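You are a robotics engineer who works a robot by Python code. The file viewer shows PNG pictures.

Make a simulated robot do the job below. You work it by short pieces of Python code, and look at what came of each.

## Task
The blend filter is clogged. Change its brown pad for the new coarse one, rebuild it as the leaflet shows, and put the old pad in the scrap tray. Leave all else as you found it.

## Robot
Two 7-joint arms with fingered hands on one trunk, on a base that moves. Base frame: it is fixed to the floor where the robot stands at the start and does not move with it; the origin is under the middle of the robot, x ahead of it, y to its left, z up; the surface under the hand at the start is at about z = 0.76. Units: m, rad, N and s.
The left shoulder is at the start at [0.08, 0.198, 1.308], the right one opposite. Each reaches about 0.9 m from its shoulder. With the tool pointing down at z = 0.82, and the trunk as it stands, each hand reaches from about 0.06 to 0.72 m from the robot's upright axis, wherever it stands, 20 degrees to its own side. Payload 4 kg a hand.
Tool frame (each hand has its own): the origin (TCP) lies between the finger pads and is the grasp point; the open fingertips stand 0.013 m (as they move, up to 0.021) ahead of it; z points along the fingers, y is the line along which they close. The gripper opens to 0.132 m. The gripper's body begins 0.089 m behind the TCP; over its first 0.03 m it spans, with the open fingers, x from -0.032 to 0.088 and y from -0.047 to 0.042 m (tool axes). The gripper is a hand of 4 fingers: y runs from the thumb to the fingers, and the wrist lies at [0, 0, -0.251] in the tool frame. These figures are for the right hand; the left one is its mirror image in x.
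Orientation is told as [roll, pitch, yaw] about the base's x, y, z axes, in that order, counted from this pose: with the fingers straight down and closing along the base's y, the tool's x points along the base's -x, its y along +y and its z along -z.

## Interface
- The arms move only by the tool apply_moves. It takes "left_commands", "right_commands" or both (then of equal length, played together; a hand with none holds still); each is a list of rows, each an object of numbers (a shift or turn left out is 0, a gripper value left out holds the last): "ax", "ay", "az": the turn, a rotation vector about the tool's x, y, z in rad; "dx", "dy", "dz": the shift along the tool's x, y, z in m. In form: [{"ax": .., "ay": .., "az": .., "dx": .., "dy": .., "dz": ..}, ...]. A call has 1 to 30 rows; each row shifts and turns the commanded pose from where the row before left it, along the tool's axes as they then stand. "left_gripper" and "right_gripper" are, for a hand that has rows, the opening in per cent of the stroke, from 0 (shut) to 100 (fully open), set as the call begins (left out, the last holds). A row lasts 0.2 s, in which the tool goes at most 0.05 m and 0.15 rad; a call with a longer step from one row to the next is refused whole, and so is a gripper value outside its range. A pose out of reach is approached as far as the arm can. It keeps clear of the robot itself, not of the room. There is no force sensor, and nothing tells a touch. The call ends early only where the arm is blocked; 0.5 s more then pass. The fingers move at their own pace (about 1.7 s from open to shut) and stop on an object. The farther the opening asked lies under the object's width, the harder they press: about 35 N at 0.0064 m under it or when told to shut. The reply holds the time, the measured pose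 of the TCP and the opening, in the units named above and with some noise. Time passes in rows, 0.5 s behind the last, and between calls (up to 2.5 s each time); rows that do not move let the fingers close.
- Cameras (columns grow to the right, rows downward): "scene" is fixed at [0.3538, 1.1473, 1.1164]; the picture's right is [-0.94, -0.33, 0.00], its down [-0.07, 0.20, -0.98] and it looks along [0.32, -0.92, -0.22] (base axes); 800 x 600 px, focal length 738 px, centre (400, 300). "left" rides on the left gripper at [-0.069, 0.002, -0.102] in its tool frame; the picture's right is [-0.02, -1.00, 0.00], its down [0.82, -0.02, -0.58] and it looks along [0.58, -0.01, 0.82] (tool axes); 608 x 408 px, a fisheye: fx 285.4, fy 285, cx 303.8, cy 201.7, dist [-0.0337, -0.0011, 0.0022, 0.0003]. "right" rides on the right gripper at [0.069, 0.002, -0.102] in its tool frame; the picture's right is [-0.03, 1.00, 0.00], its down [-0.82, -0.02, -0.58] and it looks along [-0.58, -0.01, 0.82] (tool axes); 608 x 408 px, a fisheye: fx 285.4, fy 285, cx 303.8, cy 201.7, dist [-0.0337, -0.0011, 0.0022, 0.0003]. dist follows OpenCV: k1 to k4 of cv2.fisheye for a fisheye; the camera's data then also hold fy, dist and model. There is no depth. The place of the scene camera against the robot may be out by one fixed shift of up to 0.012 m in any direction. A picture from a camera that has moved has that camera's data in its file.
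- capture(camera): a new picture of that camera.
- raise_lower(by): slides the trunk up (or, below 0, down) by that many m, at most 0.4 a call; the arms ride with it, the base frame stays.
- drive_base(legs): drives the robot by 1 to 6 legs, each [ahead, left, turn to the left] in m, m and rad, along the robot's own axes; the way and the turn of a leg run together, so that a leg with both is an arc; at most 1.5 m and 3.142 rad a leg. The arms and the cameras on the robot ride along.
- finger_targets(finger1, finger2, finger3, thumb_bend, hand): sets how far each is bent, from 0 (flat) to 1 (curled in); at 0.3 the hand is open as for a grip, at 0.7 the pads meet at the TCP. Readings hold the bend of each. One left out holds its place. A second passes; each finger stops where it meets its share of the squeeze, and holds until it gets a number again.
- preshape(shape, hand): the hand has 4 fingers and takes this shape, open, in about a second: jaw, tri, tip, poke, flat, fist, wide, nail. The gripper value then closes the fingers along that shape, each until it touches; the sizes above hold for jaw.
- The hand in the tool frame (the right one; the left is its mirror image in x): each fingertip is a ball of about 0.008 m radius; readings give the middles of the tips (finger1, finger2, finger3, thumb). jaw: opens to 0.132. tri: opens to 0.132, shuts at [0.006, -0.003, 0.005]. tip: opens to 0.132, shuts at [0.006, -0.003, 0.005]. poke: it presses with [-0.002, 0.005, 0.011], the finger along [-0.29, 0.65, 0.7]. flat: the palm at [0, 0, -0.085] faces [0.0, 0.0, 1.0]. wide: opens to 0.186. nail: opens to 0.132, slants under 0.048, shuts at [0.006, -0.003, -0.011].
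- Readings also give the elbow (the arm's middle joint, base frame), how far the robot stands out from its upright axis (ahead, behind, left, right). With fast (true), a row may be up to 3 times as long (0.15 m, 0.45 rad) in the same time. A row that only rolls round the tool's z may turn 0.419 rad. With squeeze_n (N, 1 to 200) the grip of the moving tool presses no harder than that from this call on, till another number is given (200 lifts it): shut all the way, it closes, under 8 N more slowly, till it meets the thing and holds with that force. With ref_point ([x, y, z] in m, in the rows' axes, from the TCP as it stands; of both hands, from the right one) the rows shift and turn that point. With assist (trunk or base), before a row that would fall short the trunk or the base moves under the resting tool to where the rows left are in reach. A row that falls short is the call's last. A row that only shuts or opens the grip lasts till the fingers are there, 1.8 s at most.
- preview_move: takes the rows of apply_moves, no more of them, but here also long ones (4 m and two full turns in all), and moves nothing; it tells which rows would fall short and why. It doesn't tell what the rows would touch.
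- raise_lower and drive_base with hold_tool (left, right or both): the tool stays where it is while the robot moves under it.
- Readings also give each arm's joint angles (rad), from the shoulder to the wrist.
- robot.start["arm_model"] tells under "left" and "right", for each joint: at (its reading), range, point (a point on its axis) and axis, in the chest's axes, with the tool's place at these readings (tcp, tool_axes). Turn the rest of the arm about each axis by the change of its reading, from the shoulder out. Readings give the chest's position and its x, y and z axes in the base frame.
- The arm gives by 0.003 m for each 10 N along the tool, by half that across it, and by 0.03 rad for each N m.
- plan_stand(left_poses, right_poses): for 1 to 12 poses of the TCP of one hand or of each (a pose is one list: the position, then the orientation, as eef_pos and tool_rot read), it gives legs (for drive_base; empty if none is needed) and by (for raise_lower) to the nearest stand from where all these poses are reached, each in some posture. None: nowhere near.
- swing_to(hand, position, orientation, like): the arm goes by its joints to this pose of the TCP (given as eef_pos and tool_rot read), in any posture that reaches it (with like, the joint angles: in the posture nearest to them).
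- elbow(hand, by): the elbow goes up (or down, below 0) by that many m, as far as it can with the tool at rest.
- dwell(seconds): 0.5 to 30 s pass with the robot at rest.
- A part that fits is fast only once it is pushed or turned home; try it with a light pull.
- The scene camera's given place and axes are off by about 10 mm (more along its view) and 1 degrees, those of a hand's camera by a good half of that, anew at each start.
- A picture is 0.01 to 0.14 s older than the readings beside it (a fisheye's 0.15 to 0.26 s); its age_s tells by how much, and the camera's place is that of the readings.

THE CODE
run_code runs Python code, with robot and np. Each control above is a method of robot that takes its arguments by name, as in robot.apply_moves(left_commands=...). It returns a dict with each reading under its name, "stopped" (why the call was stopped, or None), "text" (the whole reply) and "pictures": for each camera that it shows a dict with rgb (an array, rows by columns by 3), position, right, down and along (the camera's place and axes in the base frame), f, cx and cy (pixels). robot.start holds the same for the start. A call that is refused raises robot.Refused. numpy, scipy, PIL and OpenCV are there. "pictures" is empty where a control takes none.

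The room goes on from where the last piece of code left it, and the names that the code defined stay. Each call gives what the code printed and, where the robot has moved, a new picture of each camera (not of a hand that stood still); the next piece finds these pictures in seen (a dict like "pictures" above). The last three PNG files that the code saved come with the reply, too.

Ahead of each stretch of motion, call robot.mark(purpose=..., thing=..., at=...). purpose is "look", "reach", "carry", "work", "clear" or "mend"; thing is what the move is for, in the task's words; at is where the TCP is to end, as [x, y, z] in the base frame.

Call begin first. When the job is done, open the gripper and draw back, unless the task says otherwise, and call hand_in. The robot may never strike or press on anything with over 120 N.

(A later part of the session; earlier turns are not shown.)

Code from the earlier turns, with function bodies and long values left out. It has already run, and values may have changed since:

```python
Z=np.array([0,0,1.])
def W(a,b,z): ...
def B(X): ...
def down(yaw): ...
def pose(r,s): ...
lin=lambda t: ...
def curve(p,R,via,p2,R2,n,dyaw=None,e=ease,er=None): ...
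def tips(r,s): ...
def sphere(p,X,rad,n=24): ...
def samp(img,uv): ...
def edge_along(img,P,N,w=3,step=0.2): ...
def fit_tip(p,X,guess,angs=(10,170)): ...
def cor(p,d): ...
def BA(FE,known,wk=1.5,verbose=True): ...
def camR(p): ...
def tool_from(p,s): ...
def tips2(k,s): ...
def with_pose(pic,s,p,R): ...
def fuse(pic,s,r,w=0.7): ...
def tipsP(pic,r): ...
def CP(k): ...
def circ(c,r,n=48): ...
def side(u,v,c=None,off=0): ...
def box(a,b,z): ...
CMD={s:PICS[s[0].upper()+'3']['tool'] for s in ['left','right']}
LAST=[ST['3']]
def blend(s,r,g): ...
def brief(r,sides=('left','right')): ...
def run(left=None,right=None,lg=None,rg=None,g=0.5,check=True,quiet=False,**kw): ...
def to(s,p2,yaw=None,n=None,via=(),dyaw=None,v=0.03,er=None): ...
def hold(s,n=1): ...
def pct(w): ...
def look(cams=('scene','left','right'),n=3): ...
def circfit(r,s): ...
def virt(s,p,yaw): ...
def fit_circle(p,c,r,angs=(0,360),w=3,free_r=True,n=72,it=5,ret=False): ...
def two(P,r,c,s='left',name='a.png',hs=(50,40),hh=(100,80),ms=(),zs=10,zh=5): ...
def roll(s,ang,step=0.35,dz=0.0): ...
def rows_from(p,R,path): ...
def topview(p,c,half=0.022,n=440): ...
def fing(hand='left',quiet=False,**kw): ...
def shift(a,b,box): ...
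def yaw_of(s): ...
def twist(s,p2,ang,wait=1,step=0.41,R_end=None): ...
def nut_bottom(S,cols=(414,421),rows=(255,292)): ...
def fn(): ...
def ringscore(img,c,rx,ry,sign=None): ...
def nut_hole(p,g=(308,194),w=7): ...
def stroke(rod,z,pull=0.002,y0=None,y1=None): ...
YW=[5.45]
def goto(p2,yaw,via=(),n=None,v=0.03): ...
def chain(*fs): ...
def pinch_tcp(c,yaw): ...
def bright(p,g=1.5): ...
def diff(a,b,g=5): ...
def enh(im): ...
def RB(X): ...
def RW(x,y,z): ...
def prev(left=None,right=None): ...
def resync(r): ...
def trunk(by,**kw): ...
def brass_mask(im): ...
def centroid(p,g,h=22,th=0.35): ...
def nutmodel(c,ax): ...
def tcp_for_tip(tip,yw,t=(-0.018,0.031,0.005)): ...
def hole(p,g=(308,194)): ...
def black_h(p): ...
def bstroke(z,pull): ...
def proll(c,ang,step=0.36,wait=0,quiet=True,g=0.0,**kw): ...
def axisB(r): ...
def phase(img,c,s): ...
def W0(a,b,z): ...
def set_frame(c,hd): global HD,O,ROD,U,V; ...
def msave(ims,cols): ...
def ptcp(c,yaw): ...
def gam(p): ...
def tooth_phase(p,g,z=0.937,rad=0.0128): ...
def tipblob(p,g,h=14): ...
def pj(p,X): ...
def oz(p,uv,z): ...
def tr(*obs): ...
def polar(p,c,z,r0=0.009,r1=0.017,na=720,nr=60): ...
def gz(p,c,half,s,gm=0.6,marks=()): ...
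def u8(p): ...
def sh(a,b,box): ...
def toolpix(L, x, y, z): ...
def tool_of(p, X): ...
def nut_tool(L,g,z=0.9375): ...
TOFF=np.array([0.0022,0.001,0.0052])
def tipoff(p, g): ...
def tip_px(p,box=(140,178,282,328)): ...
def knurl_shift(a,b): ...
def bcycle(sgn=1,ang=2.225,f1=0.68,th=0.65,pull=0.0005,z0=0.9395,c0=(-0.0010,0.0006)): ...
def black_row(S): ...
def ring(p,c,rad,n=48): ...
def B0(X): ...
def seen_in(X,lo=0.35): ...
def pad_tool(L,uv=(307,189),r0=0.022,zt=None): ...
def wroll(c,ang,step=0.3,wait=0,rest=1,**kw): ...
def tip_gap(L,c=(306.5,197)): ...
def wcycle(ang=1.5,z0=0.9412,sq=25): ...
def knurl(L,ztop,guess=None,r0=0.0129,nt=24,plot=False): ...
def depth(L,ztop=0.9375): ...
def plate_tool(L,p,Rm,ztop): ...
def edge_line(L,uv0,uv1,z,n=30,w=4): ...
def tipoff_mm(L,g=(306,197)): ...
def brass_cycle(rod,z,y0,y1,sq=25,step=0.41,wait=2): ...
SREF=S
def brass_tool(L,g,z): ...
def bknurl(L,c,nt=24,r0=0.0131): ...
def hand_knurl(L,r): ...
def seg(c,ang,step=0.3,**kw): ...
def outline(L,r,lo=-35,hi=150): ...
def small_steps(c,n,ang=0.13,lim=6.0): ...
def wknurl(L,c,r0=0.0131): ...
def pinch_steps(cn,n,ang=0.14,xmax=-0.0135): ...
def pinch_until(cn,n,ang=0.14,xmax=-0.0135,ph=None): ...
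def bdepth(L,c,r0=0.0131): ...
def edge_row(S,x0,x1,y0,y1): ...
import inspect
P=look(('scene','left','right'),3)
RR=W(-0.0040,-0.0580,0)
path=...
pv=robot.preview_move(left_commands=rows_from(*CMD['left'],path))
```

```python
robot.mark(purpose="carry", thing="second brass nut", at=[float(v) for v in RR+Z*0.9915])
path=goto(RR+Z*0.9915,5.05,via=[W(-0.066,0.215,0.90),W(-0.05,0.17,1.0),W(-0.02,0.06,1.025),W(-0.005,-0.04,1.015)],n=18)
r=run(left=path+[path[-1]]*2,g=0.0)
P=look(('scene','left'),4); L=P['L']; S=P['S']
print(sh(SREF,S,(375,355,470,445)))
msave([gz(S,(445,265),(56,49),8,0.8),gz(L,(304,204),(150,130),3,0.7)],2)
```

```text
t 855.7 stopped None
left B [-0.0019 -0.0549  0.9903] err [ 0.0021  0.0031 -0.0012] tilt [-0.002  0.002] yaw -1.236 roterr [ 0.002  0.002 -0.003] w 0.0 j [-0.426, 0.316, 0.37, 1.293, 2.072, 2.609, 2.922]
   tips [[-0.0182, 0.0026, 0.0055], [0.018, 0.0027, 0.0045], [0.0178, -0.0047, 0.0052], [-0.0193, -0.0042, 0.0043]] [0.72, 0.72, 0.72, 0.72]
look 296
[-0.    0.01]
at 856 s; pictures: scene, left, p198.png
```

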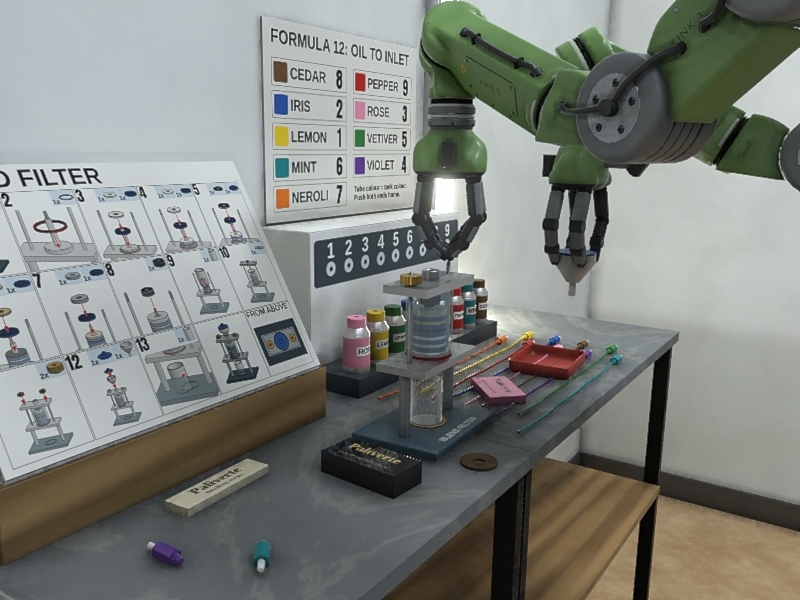

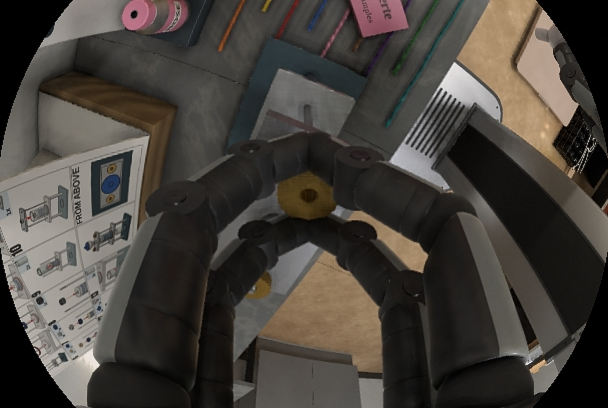

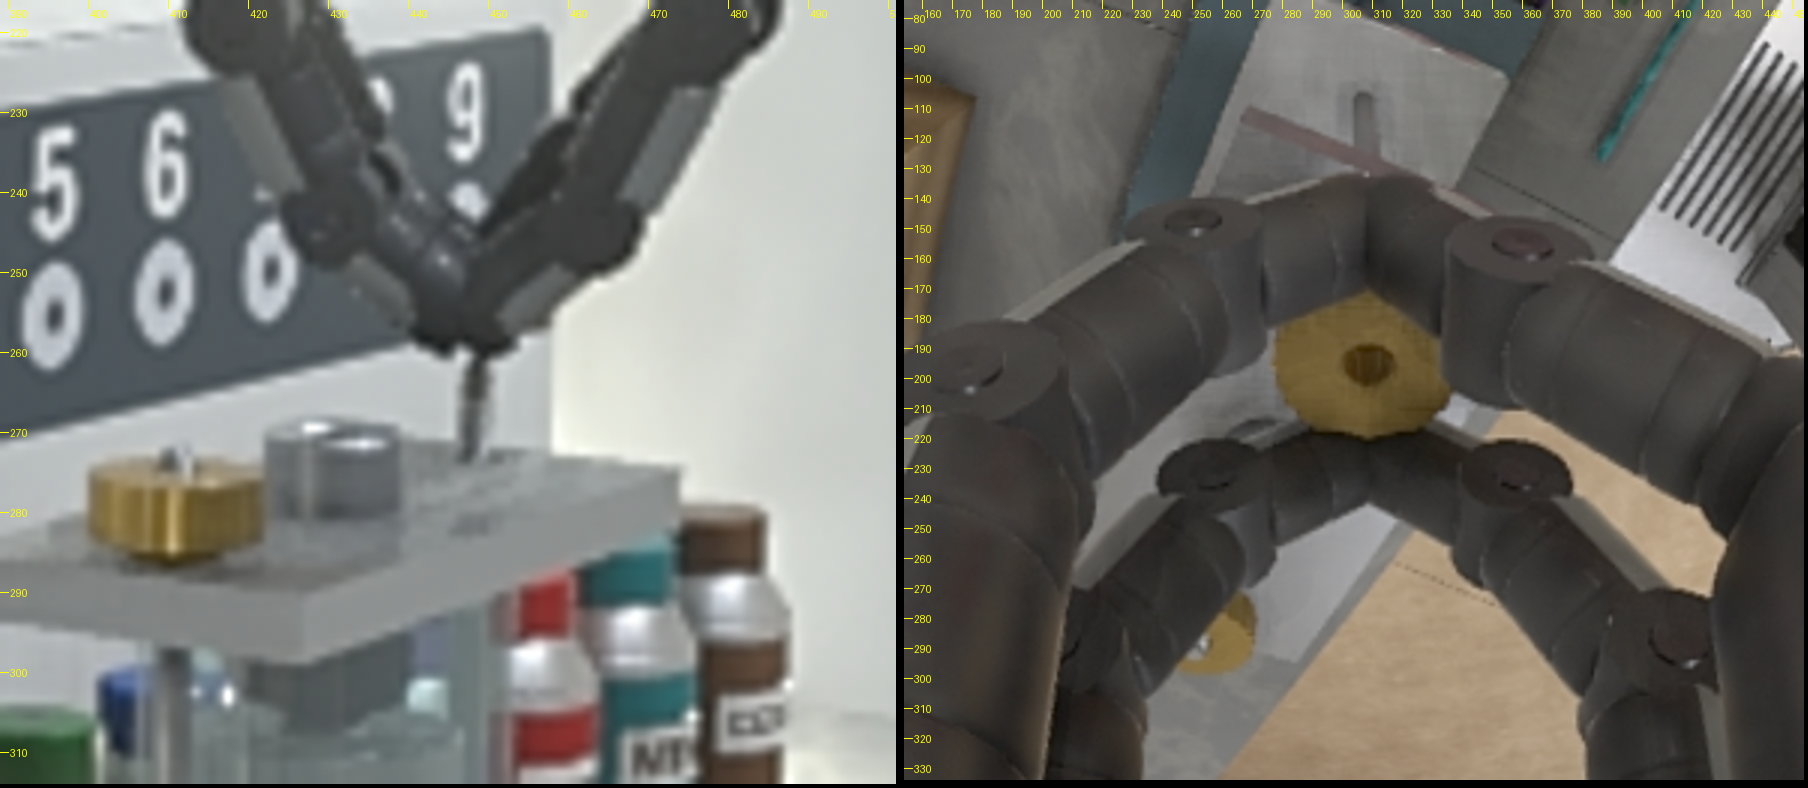

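```python
LR=W(0.0037,0.0387,0)
print('pred left rod top',pj(L,LR+Z*0.9735),'left nut top',pj(L,LR+Z*0.970))
for z in [0.9735,0.957,0.945,0.88,0.87,0.86,0.85]: print(z,pj(L,RR+Z*z))
t,rs=brass_tool(L,(308,195),0.9903-0.001); print('nut',t,B(rs[0]),rs[1:])
print('hole',tipoff_mm(L))
print(B(oz(L,(308,195),0.9893)))
print('S pred', pj(S,LR+Z*0.9735),pj(S,RR+Z*0.9735),pj(S,pose(r,'left')[0]-Z*0.012))
msave([gz(L,(258,283),(28,24),16,0.7),gz(L,(307,115),(56,48),8,0.7),gz(S,(447,258),(20,17),22,0.7),gz(L,(300,215),(56,48),8,0.5)],2)
```

```text
pred left rod top [249.6519467  290.01201019] left nut top [250.27288087 285.95543514]
0.9735 [312.17272572 172.01917138]
0.957 [311.19239167 156.10595582]
0.945 [310.58564958 146.44410606]
0.88 [308.31794756 111.50937538]
0.87 [308.07259313 107.83503259]
0.86 [307.84624209 104.462748  ]
0.85 [307.63683601 101.35769815]
nut [0.00058996 0.00071393 0.00098884] [-0.00223496 -0.05356914  0.9893    ] (np.float64(0.01161066133639103), 0.4992225043360764)
hole (array([308.8, 195.8]), -0.15)
[-0.00264187 -0.05540454  0.9893    ]
S pred [410.30315006 271.91235436] [448.94089283 261.56958498] [446.56895344 258.03444952]
at 856 s; pictures: p199.png
```

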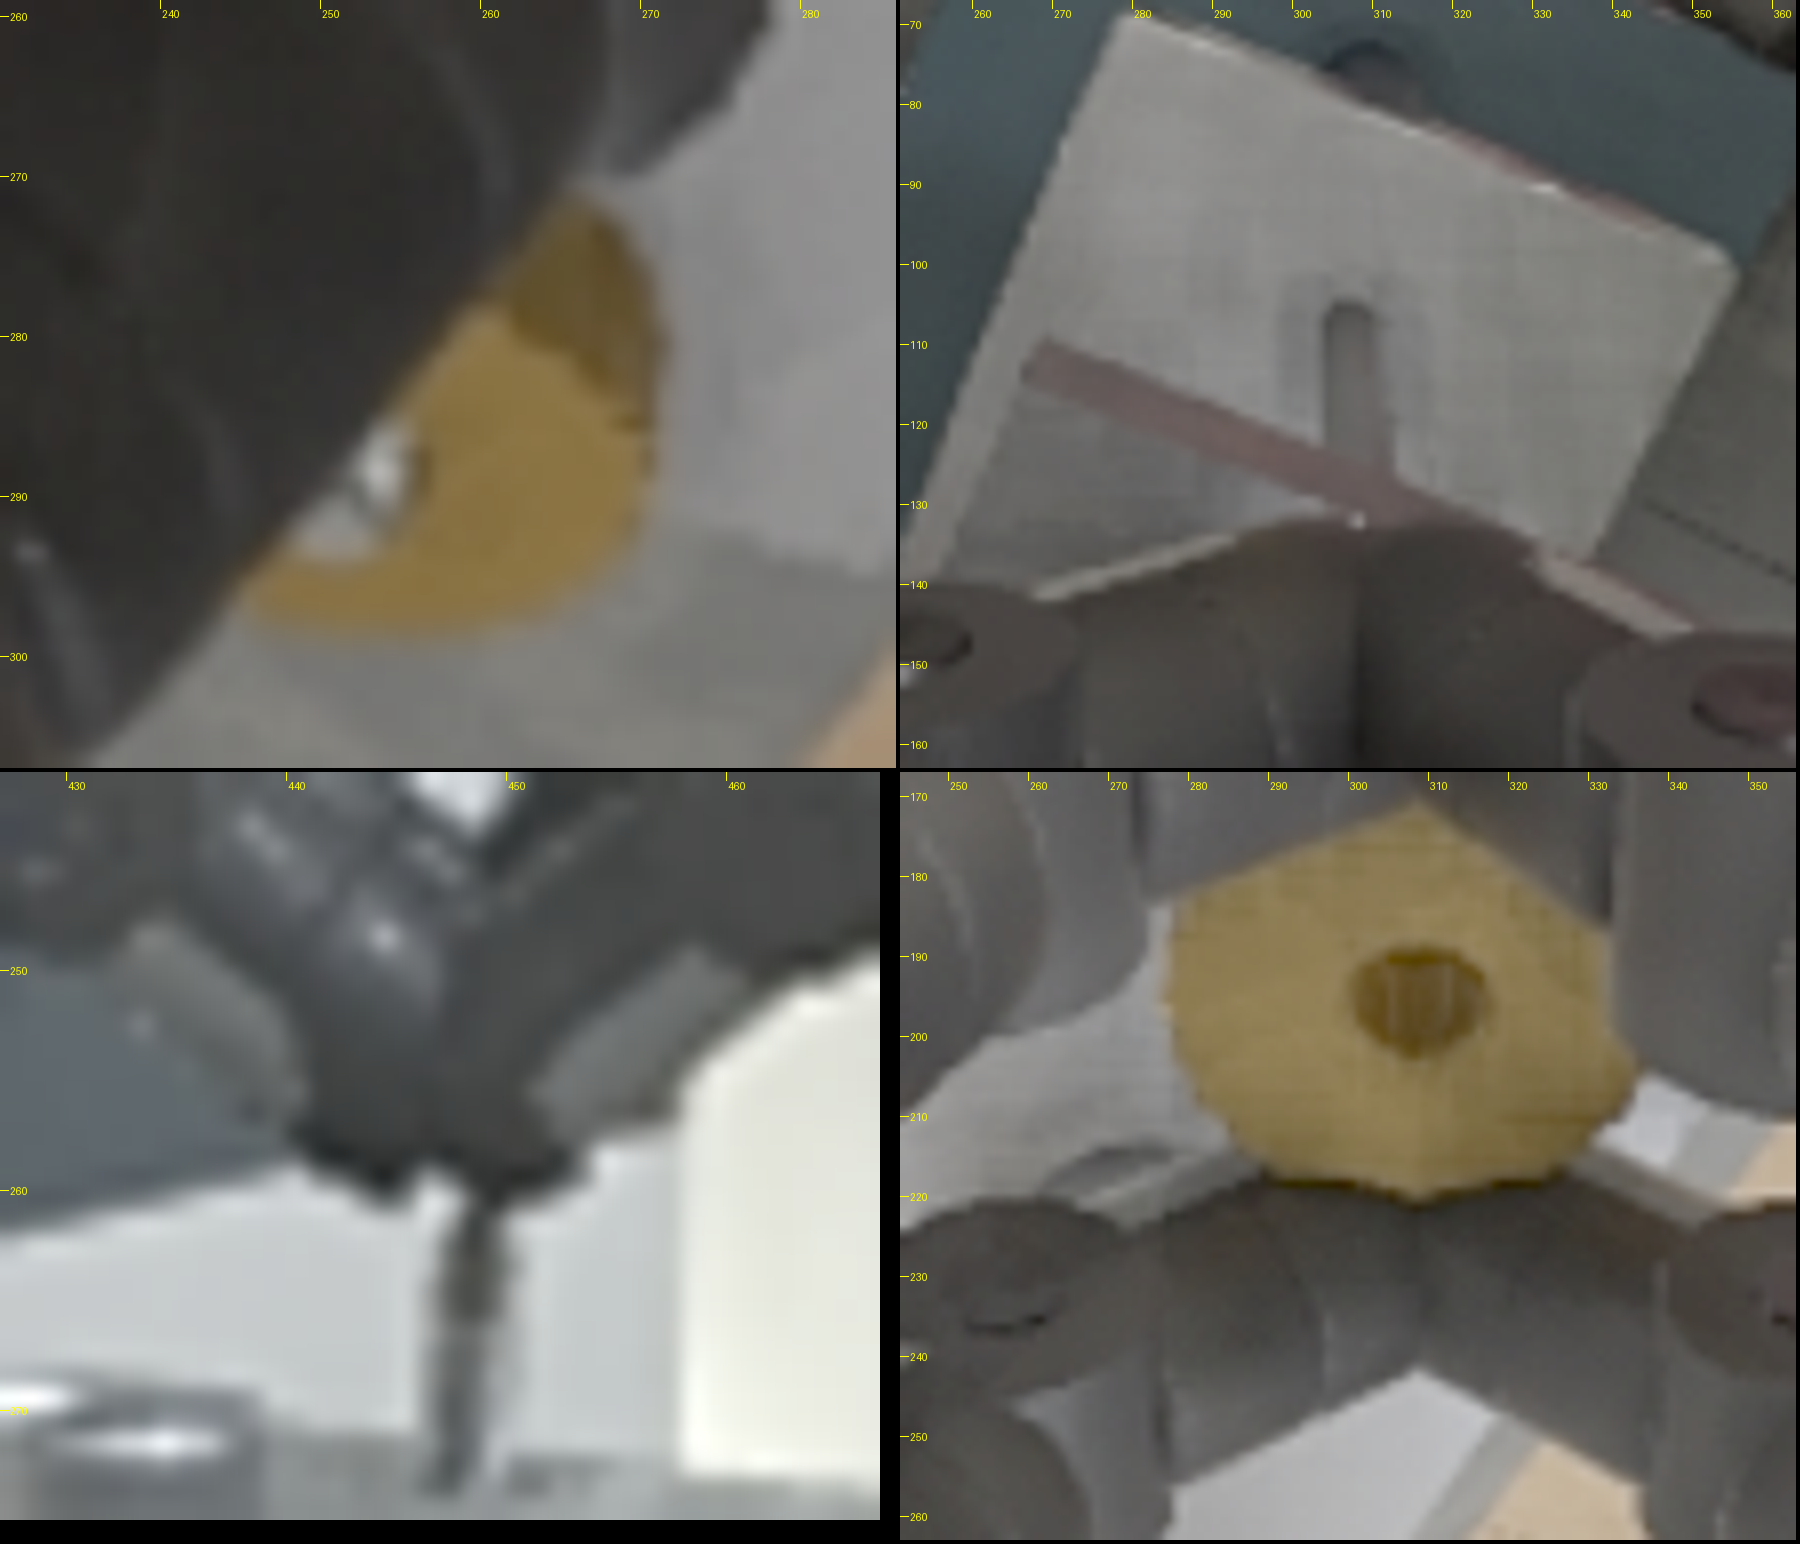

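```python
print('left top',B(oz(L,(250.6,291.0),0.9735)))
for z in (0.86,0.865,0.87,0.875): print(z,B(oz(L,(307.3,107.5),z)))
print('hole',B(oz(L,(308.8,195.8),0.9893)), tool_of(L,oz(L,(308.8,195.8),0.9893))+TOFF)
print('cmd',B(CMD['left'][0]),'meas',B(pose(r,'left')[0]), 'TOFF',TOFF)
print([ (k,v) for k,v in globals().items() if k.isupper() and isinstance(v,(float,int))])
```

```text
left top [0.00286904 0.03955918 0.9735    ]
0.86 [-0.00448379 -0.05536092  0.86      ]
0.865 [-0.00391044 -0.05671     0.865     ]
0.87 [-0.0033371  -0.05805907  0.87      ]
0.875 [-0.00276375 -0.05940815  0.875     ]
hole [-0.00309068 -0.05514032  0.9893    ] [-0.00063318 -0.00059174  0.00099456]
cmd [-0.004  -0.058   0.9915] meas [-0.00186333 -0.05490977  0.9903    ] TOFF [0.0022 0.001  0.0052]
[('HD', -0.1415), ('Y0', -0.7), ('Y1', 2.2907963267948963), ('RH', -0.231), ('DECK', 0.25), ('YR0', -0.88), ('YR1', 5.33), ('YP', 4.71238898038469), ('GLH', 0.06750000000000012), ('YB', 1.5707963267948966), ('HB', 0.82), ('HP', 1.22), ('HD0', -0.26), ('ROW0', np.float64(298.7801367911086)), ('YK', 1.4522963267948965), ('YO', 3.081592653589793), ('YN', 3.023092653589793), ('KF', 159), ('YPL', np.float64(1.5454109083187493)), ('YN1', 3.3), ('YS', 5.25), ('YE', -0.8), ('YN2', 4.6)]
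at 856 s; pictures: none, as the robot has not moved
```

```python
c1=W(-0.0046,-0.0600,0.9880)
robot.mark(purpose="carry", thing="second brass nut", at=[float(v) for v in RR+Z*0.9735])
path=goto(c1,5.05,n=2)
r=run(left=path+[path[-1]]*1,g=0.0)
P=look(('scene','left'),4); L=P['L']; S=P['S']
h=tipoff_mm(L); print(h,'hole',B(oz(L,h[0],pose(r,'left')[0][2]-0.001)))
print('pred',pj(L,W(-0.0038,-0.0578,0.87)),pj(L,W(0.0029,0.0396,0.9735)))
msave([gz(L,(258,283),(28,24),16,0.7),gz(L,(307,115),(56,48),8,0.7),gz(S,(447,258),(20,17),22,0.7),gz(L,(300,215),(56,48),8,0.5)],2)
```

```text
t 856.5 stopped None
left B [-0.0034 -0.0586  0.9881] err [0.0012 0.0014 0.0001] tilt [-0.002  0.002] yaw -1.236 roterr [ 0.002  0.002 -0.003] w 0.0 j [-0.431, 0.316, 0.361, 1.299, 2.079, 2.601, 2.934]
   tips [[-0.0182, 0.0026, 0.0055], [0.018, 0.0027, 0.0045], [0.0178, -0.0047, 0.0052], [-0.0193, -0.0042, 0.0043]] [0.72, 0.72, 0.72, 0.72]
look 297
(array([309.2, 196.5]), -1.05) hole [-0.00486825 -0.05780023  0.9871    ]
pred [304.59727781 111.32517088] [247.01552061 295.42355389]
at 857 s; pictures: scene, p200.png
```

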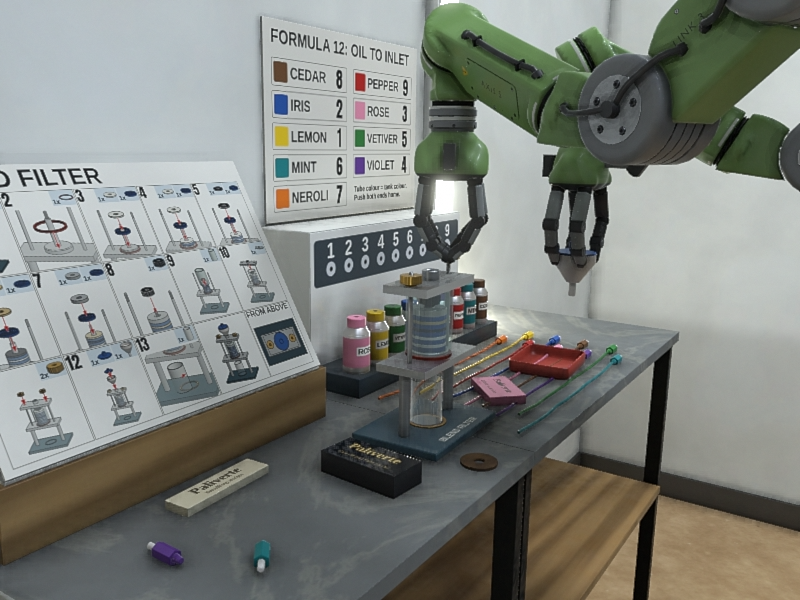

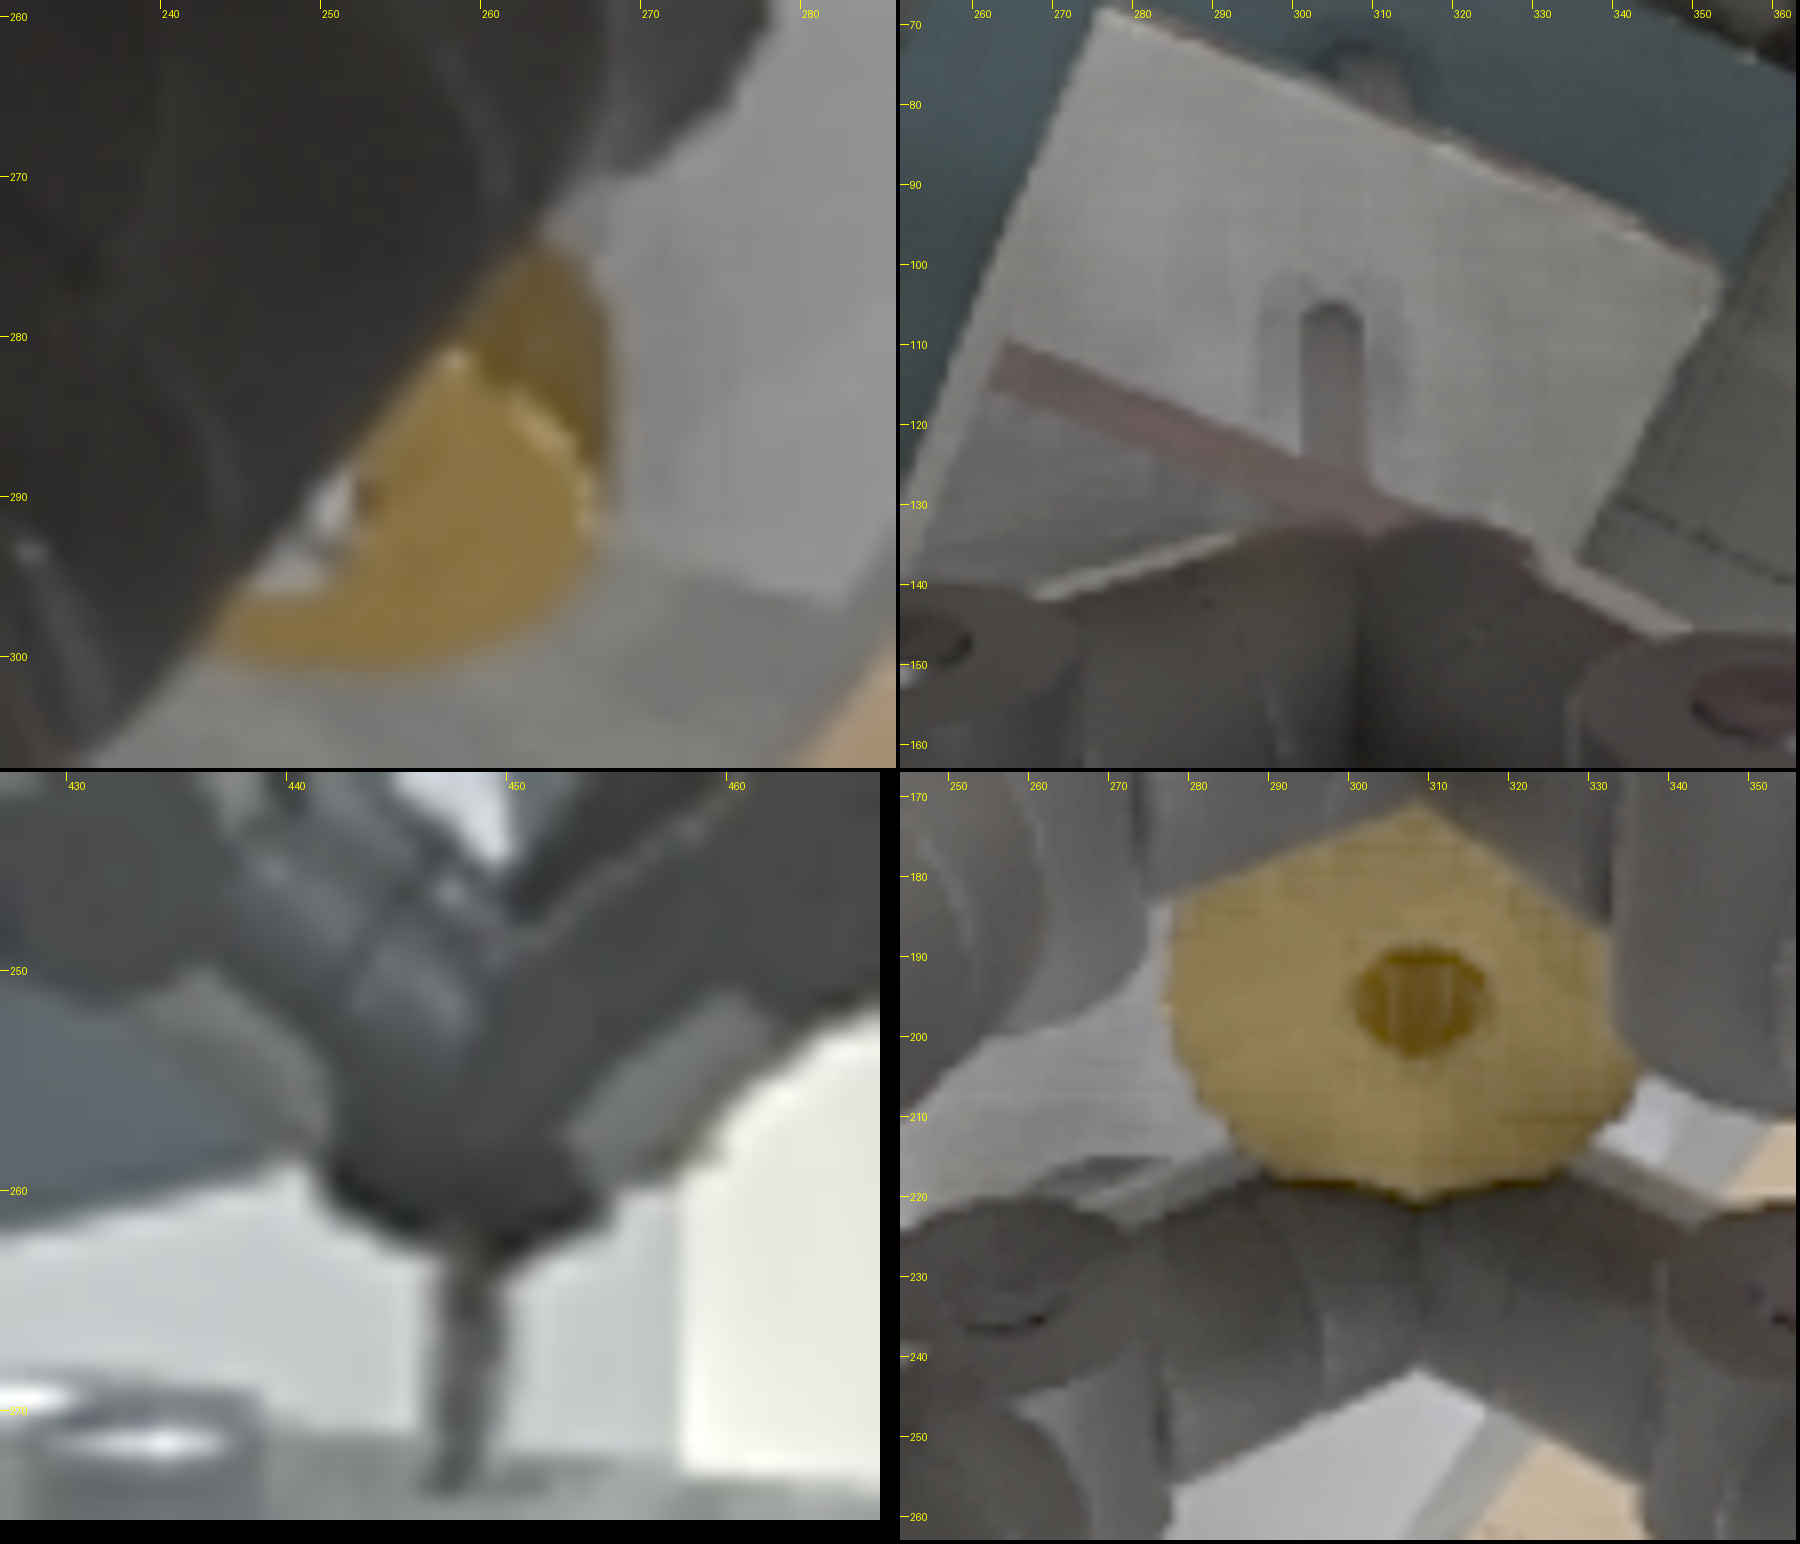

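```python
L6=CP('L296')
for Lx,lt,ft,hz in ((L6,(250.6,291.0),(307.3,107.5),0.9893),(L,(248.0,293.3),(305.0,107.8),0.9871)):
    print(B(Lx['position']).round(4),np.round(Lx['along'],4),np.round(Lx['right'],4))
    hole=B(oz(Lx,(308.6,195.6),hz)); a=B(oz(Lx,lt,0.9735)); f=B(oz(Lx,ft,0.87))
    print('hole',hole.round(4),'left',a.round(4),'foot',f.round(4),'rod from left - hole',(a+np.array([-0.0077,-0.0967,0])-hole).round(4),'foot - hole',(f-hole).round(4))
print(pj(S,RR+Z*0.9735),pj(S,pose(r,'left')[0]-Z*0.012))
```

```text
[ 0.0215 -0.1166  1.0868] [-0.1195  0.5657 -0.8159] [-0.9797 -0.2003  0.0046]
hole [-0.003  -0.0552  0.9893] left [0.0029 0.0396 0.9735] foot [-0.0033 -0.0581  0.87  ] rod from left - hole [-0.0019 -0.0019 -0.0158] foot - hole [-0.0004 -0.0029 -0.1193]
[ 0.0201 -0.1194  1.0844] [-0.1203  0.5661 -0.8155] [-0.9796 -0.2008  0.0052]
hole [-0.0045 -0.0581  0.9871] left [0.0028 0.0369 0.9735] foot [-0.0031 -0.0607  0.87  ] rod from left - hole [-0.0005 -0.0017 -0.0136] foot - hole [ 0.0014 -0.0025 -0.1171]
[448.94089283 261.56958498] [448.72158723 259.46598396]
at 857 s; pictures: none, as the robot has not moved
```

```python
P=look(('scene','left'),4); L2=P['L']; S2=P['S']
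print(sh(L,L2,(262,70,350,125)),sh(L6,L2,(262,70,350,125)),sh(L6,L2,(180,10,300,40)), sh(L6,L2,(20,170,140,330)),sh(L6,L2,(420,70,500,130)))
print(sh(CP('S296'),S2,(420,130,480,175)),sh(CP('S296'),S2,(425,225,470,258)))
c=robot.capture(camera='left'); print(c['text'][:900])
msave([gz(L2,(258,283),(28,24),16,0.7),gz(L2,(307,115),(56,48),8,0.7)],2)
```

```text
look 298
[0.   0.01] [-2.53  0.04] [-2.41 -0.35] [-2.23  0.93] [-0.18 -0.2 ]
[1.4  2.11] [0.89 1.82]
taken
at 857 s; pictures: p201.png
```

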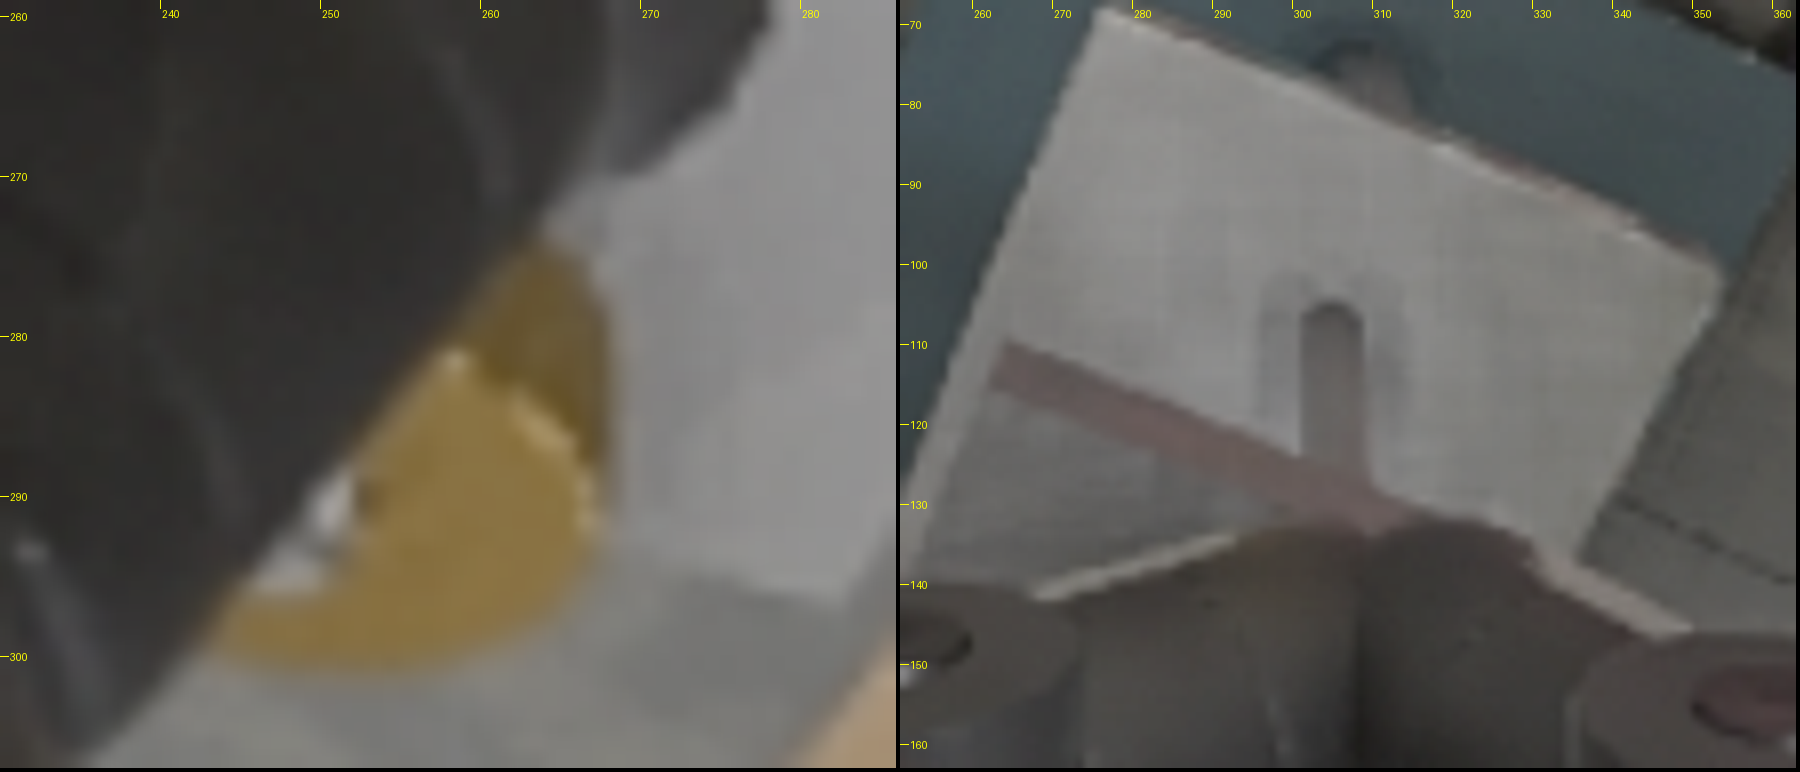

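```python
msave([gz(S2,(422,355),(50,30),12,0.8,marks=[pj(S2,LR+Z*z) for z in (0.86,0.865,0.87,0.875)])],1)
print([pj(S2,LR+Z*z).round(1) for z in (0.86,0.865,0.87,0.875)])
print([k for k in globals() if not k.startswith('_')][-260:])
```

```text
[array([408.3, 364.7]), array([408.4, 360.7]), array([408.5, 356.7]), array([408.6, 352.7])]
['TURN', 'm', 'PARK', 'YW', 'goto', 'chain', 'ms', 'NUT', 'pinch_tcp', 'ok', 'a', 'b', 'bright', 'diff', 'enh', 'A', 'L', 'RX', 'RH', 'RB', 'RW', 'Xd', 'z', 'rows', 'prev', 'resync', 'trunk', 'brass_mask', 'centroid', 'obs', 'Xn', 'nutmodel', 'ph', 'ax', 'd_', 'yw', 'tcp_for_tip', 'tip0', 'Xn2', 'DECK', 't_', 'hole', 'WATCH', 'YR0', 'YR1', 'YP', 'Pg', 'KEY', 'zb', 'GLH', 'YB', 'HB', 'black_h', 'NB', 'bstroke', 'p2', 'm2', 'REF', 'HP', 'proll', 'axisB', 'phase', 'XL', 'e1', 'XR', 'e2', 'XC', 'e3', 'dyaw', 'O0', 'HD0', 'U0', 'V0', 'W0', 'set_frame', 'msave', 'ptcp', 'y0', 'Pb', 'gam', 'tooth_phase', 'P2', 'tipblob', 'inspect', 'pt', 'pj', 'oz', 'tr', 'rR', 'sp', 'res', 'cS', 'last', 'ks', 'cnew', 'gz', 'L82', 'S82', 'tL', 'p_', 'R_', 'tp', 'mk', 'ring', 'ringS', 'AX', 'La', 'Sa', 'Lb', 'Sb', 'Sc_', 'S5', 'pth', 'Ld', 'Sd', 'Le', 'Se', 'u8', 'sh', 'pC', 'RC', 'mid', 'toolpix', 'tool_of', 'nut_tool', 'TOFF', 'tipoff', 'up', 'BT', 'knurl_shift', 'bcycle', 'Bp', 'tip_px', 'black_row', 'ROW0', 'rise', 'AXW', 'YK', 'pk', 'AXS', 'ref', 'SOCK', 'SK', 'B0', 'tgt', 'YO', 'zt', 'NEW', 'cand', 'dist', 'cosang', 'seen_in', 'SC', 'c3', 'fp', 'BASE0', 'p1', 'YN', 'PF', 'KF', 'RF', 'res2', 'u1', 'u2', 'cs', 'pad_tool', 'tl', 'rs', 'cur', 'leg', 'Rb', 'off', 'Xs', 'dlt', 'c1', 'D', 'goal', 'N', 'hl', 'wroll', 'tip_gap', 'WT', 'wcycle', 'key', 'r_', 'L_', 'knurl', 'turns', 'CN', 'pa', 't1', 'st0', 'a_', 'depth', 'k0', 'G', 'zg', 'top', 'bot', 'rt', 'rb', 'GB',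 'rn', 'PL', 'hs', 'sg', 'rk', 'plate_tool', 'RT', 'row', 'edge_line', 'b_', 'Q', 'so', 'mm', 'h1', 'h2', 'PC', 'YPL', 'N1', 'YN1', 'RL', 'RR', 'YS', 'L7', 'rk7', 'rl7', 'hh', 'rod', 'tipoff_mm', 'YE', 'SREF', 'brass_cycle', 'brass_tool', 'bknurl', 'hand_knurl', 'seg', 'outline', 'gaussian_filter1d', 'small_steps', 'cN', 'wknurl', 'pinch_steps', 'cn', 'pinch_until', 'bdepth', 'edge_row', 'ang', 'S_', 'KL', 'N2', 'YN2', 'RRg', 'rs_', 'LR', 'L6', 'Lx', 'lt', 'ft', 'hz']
at 857 s; pictures: p202.png
```

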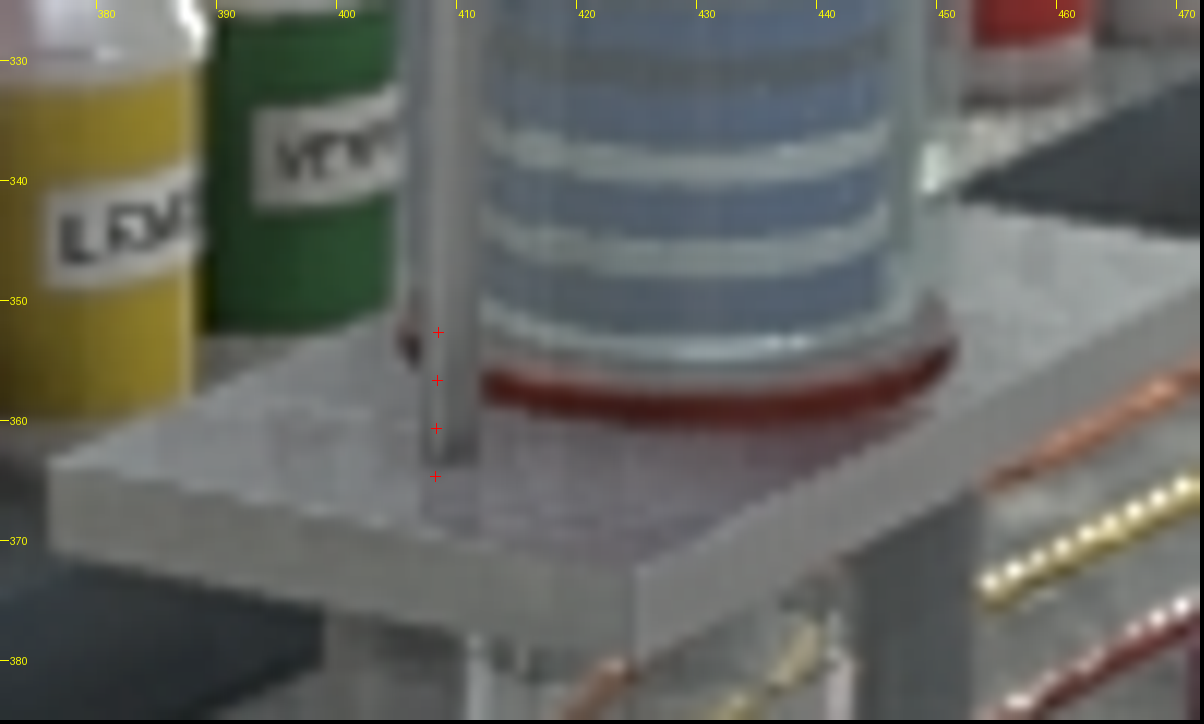

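```python
c1=W(-0.0045,-0.0606,0.9820)
path=goto(c1,5.05,n=3)
r=run(left=path+[path[-1]]*1,g=0.0)
P=look(('scene','left'),4); L=P['L']; S=P['S']
print(tipoff_mm(L),sh(SREF,S,(375,355,470,445)),sh(L2,L,(290,180,328,212)))
msave([gz(S,(447,262),(20,17),22,0.7),gz(L,(306,165),(70,62),6,0.6)],2)
```

```text
t 857.8 stopped None
left B [-0.0028 -0.057   0.9821] err [0.0017 0.0036 0.0001] tilt [-0.002  0.002] yaw -1.236 roterr [ 0.002  0.002 -0.003] w 0.0 j [-0.431, 0.323, 0.333, 1.302, 2.107, 2.564, 2.965]
   tips [[-0.0182, 0.0026, 0.0055], [0.018, 0.0027, 0.0045], [0.0178, -0.0047, 0.0052], [-0.0193, -0.0042, 0.0043]] [0.72, 0.72, 0.72, 0.72]
look 299
(array([309. , 196.2]), -0.9) [-0.    0.01] [-0.28 -0.  ]
at 858 s; pictures: scene, left, p203.png
```

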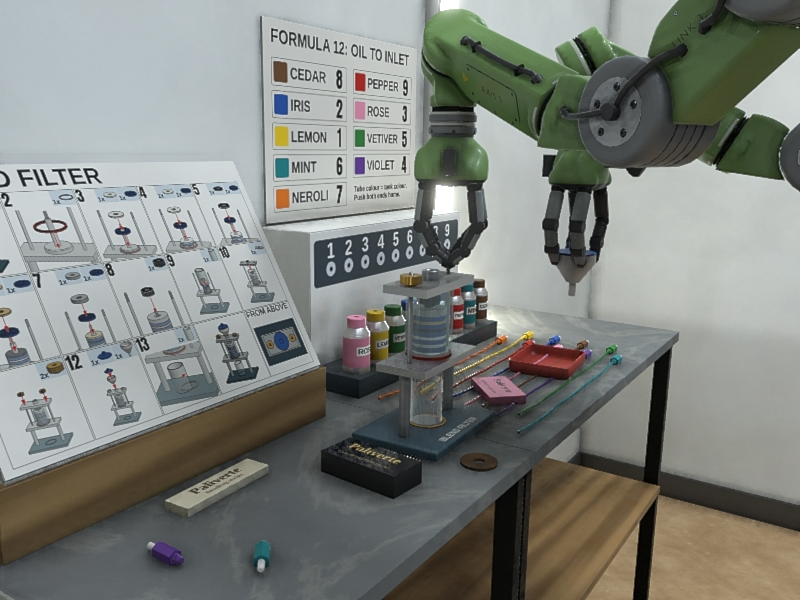

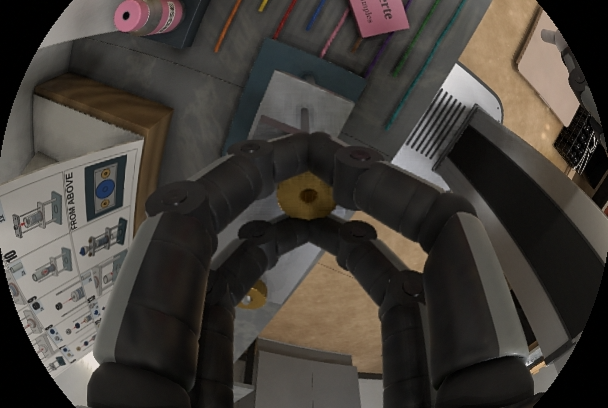

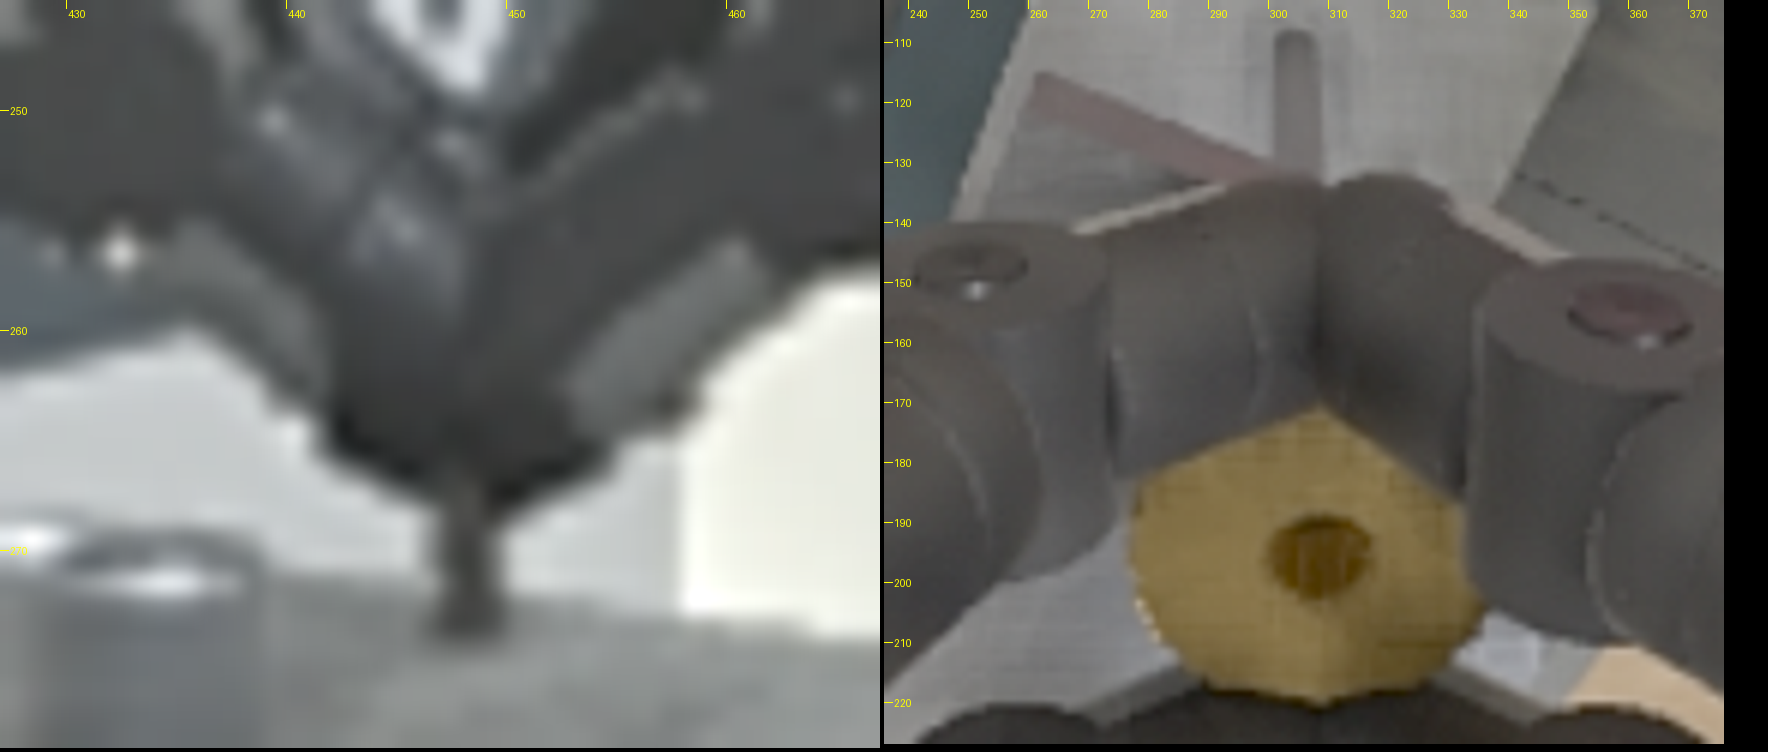

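```python
c1=W(-0.0043,-0.0598,0.9735)
path=goto(c1,5.05,n=3)
r=run(left=path+[path[-1]]*1,g=0.0)
P=look(('scene','left'),4); L=P['L']; S=P['S']
print(tipoff_mm(L),sh(SREF,S,(375,355,470,445)))
msave([gz(S,(447,265),(20,17),22,0.7),gz(L,(306,185),(50,44),8,0.6)],2)
def preview_j(path):
    pv=robot.preview_move(left_commands=rows_from(*CMD['left'],path)); return pv['text']
print(preview_j(twist('left',c1,-5.9,wait=0,step=0.41)))
```

```text
t 859.1 stopped None
left B [-0.0024 -0.0577  0.9749] err [0.0019 0.0021 0.0014] tilt [0.    0.001] yaw -1.236 roterr [ 0.001  0.    -0.003] w 0.0 j [-0.429, 0.332, 0.305, 1.306, 2.142, 2.52, 2.998]
   tips [[-0.0183, 0.0023, 0.0038], [0.018, 0.0026, 0.004], [0.0178, -0.0047, 0.0052], [-0.0196, -0.0027, 0.004]] [0.72, 0.73, 0.72, 0.72]
look 300
(array([309. , 197.5]), -0.3) [0.01 0.  ]
every row is in reach
left fingertips at the last pose, as now bent (base frame): [[0.612, 0.215, 0.97], [0.592, 0.245, 0.97], [0.587, 0.242, 0.969], [0.608, 0.211, 0.97]]
at 859 s; pictures: scene, left, p204.png
```

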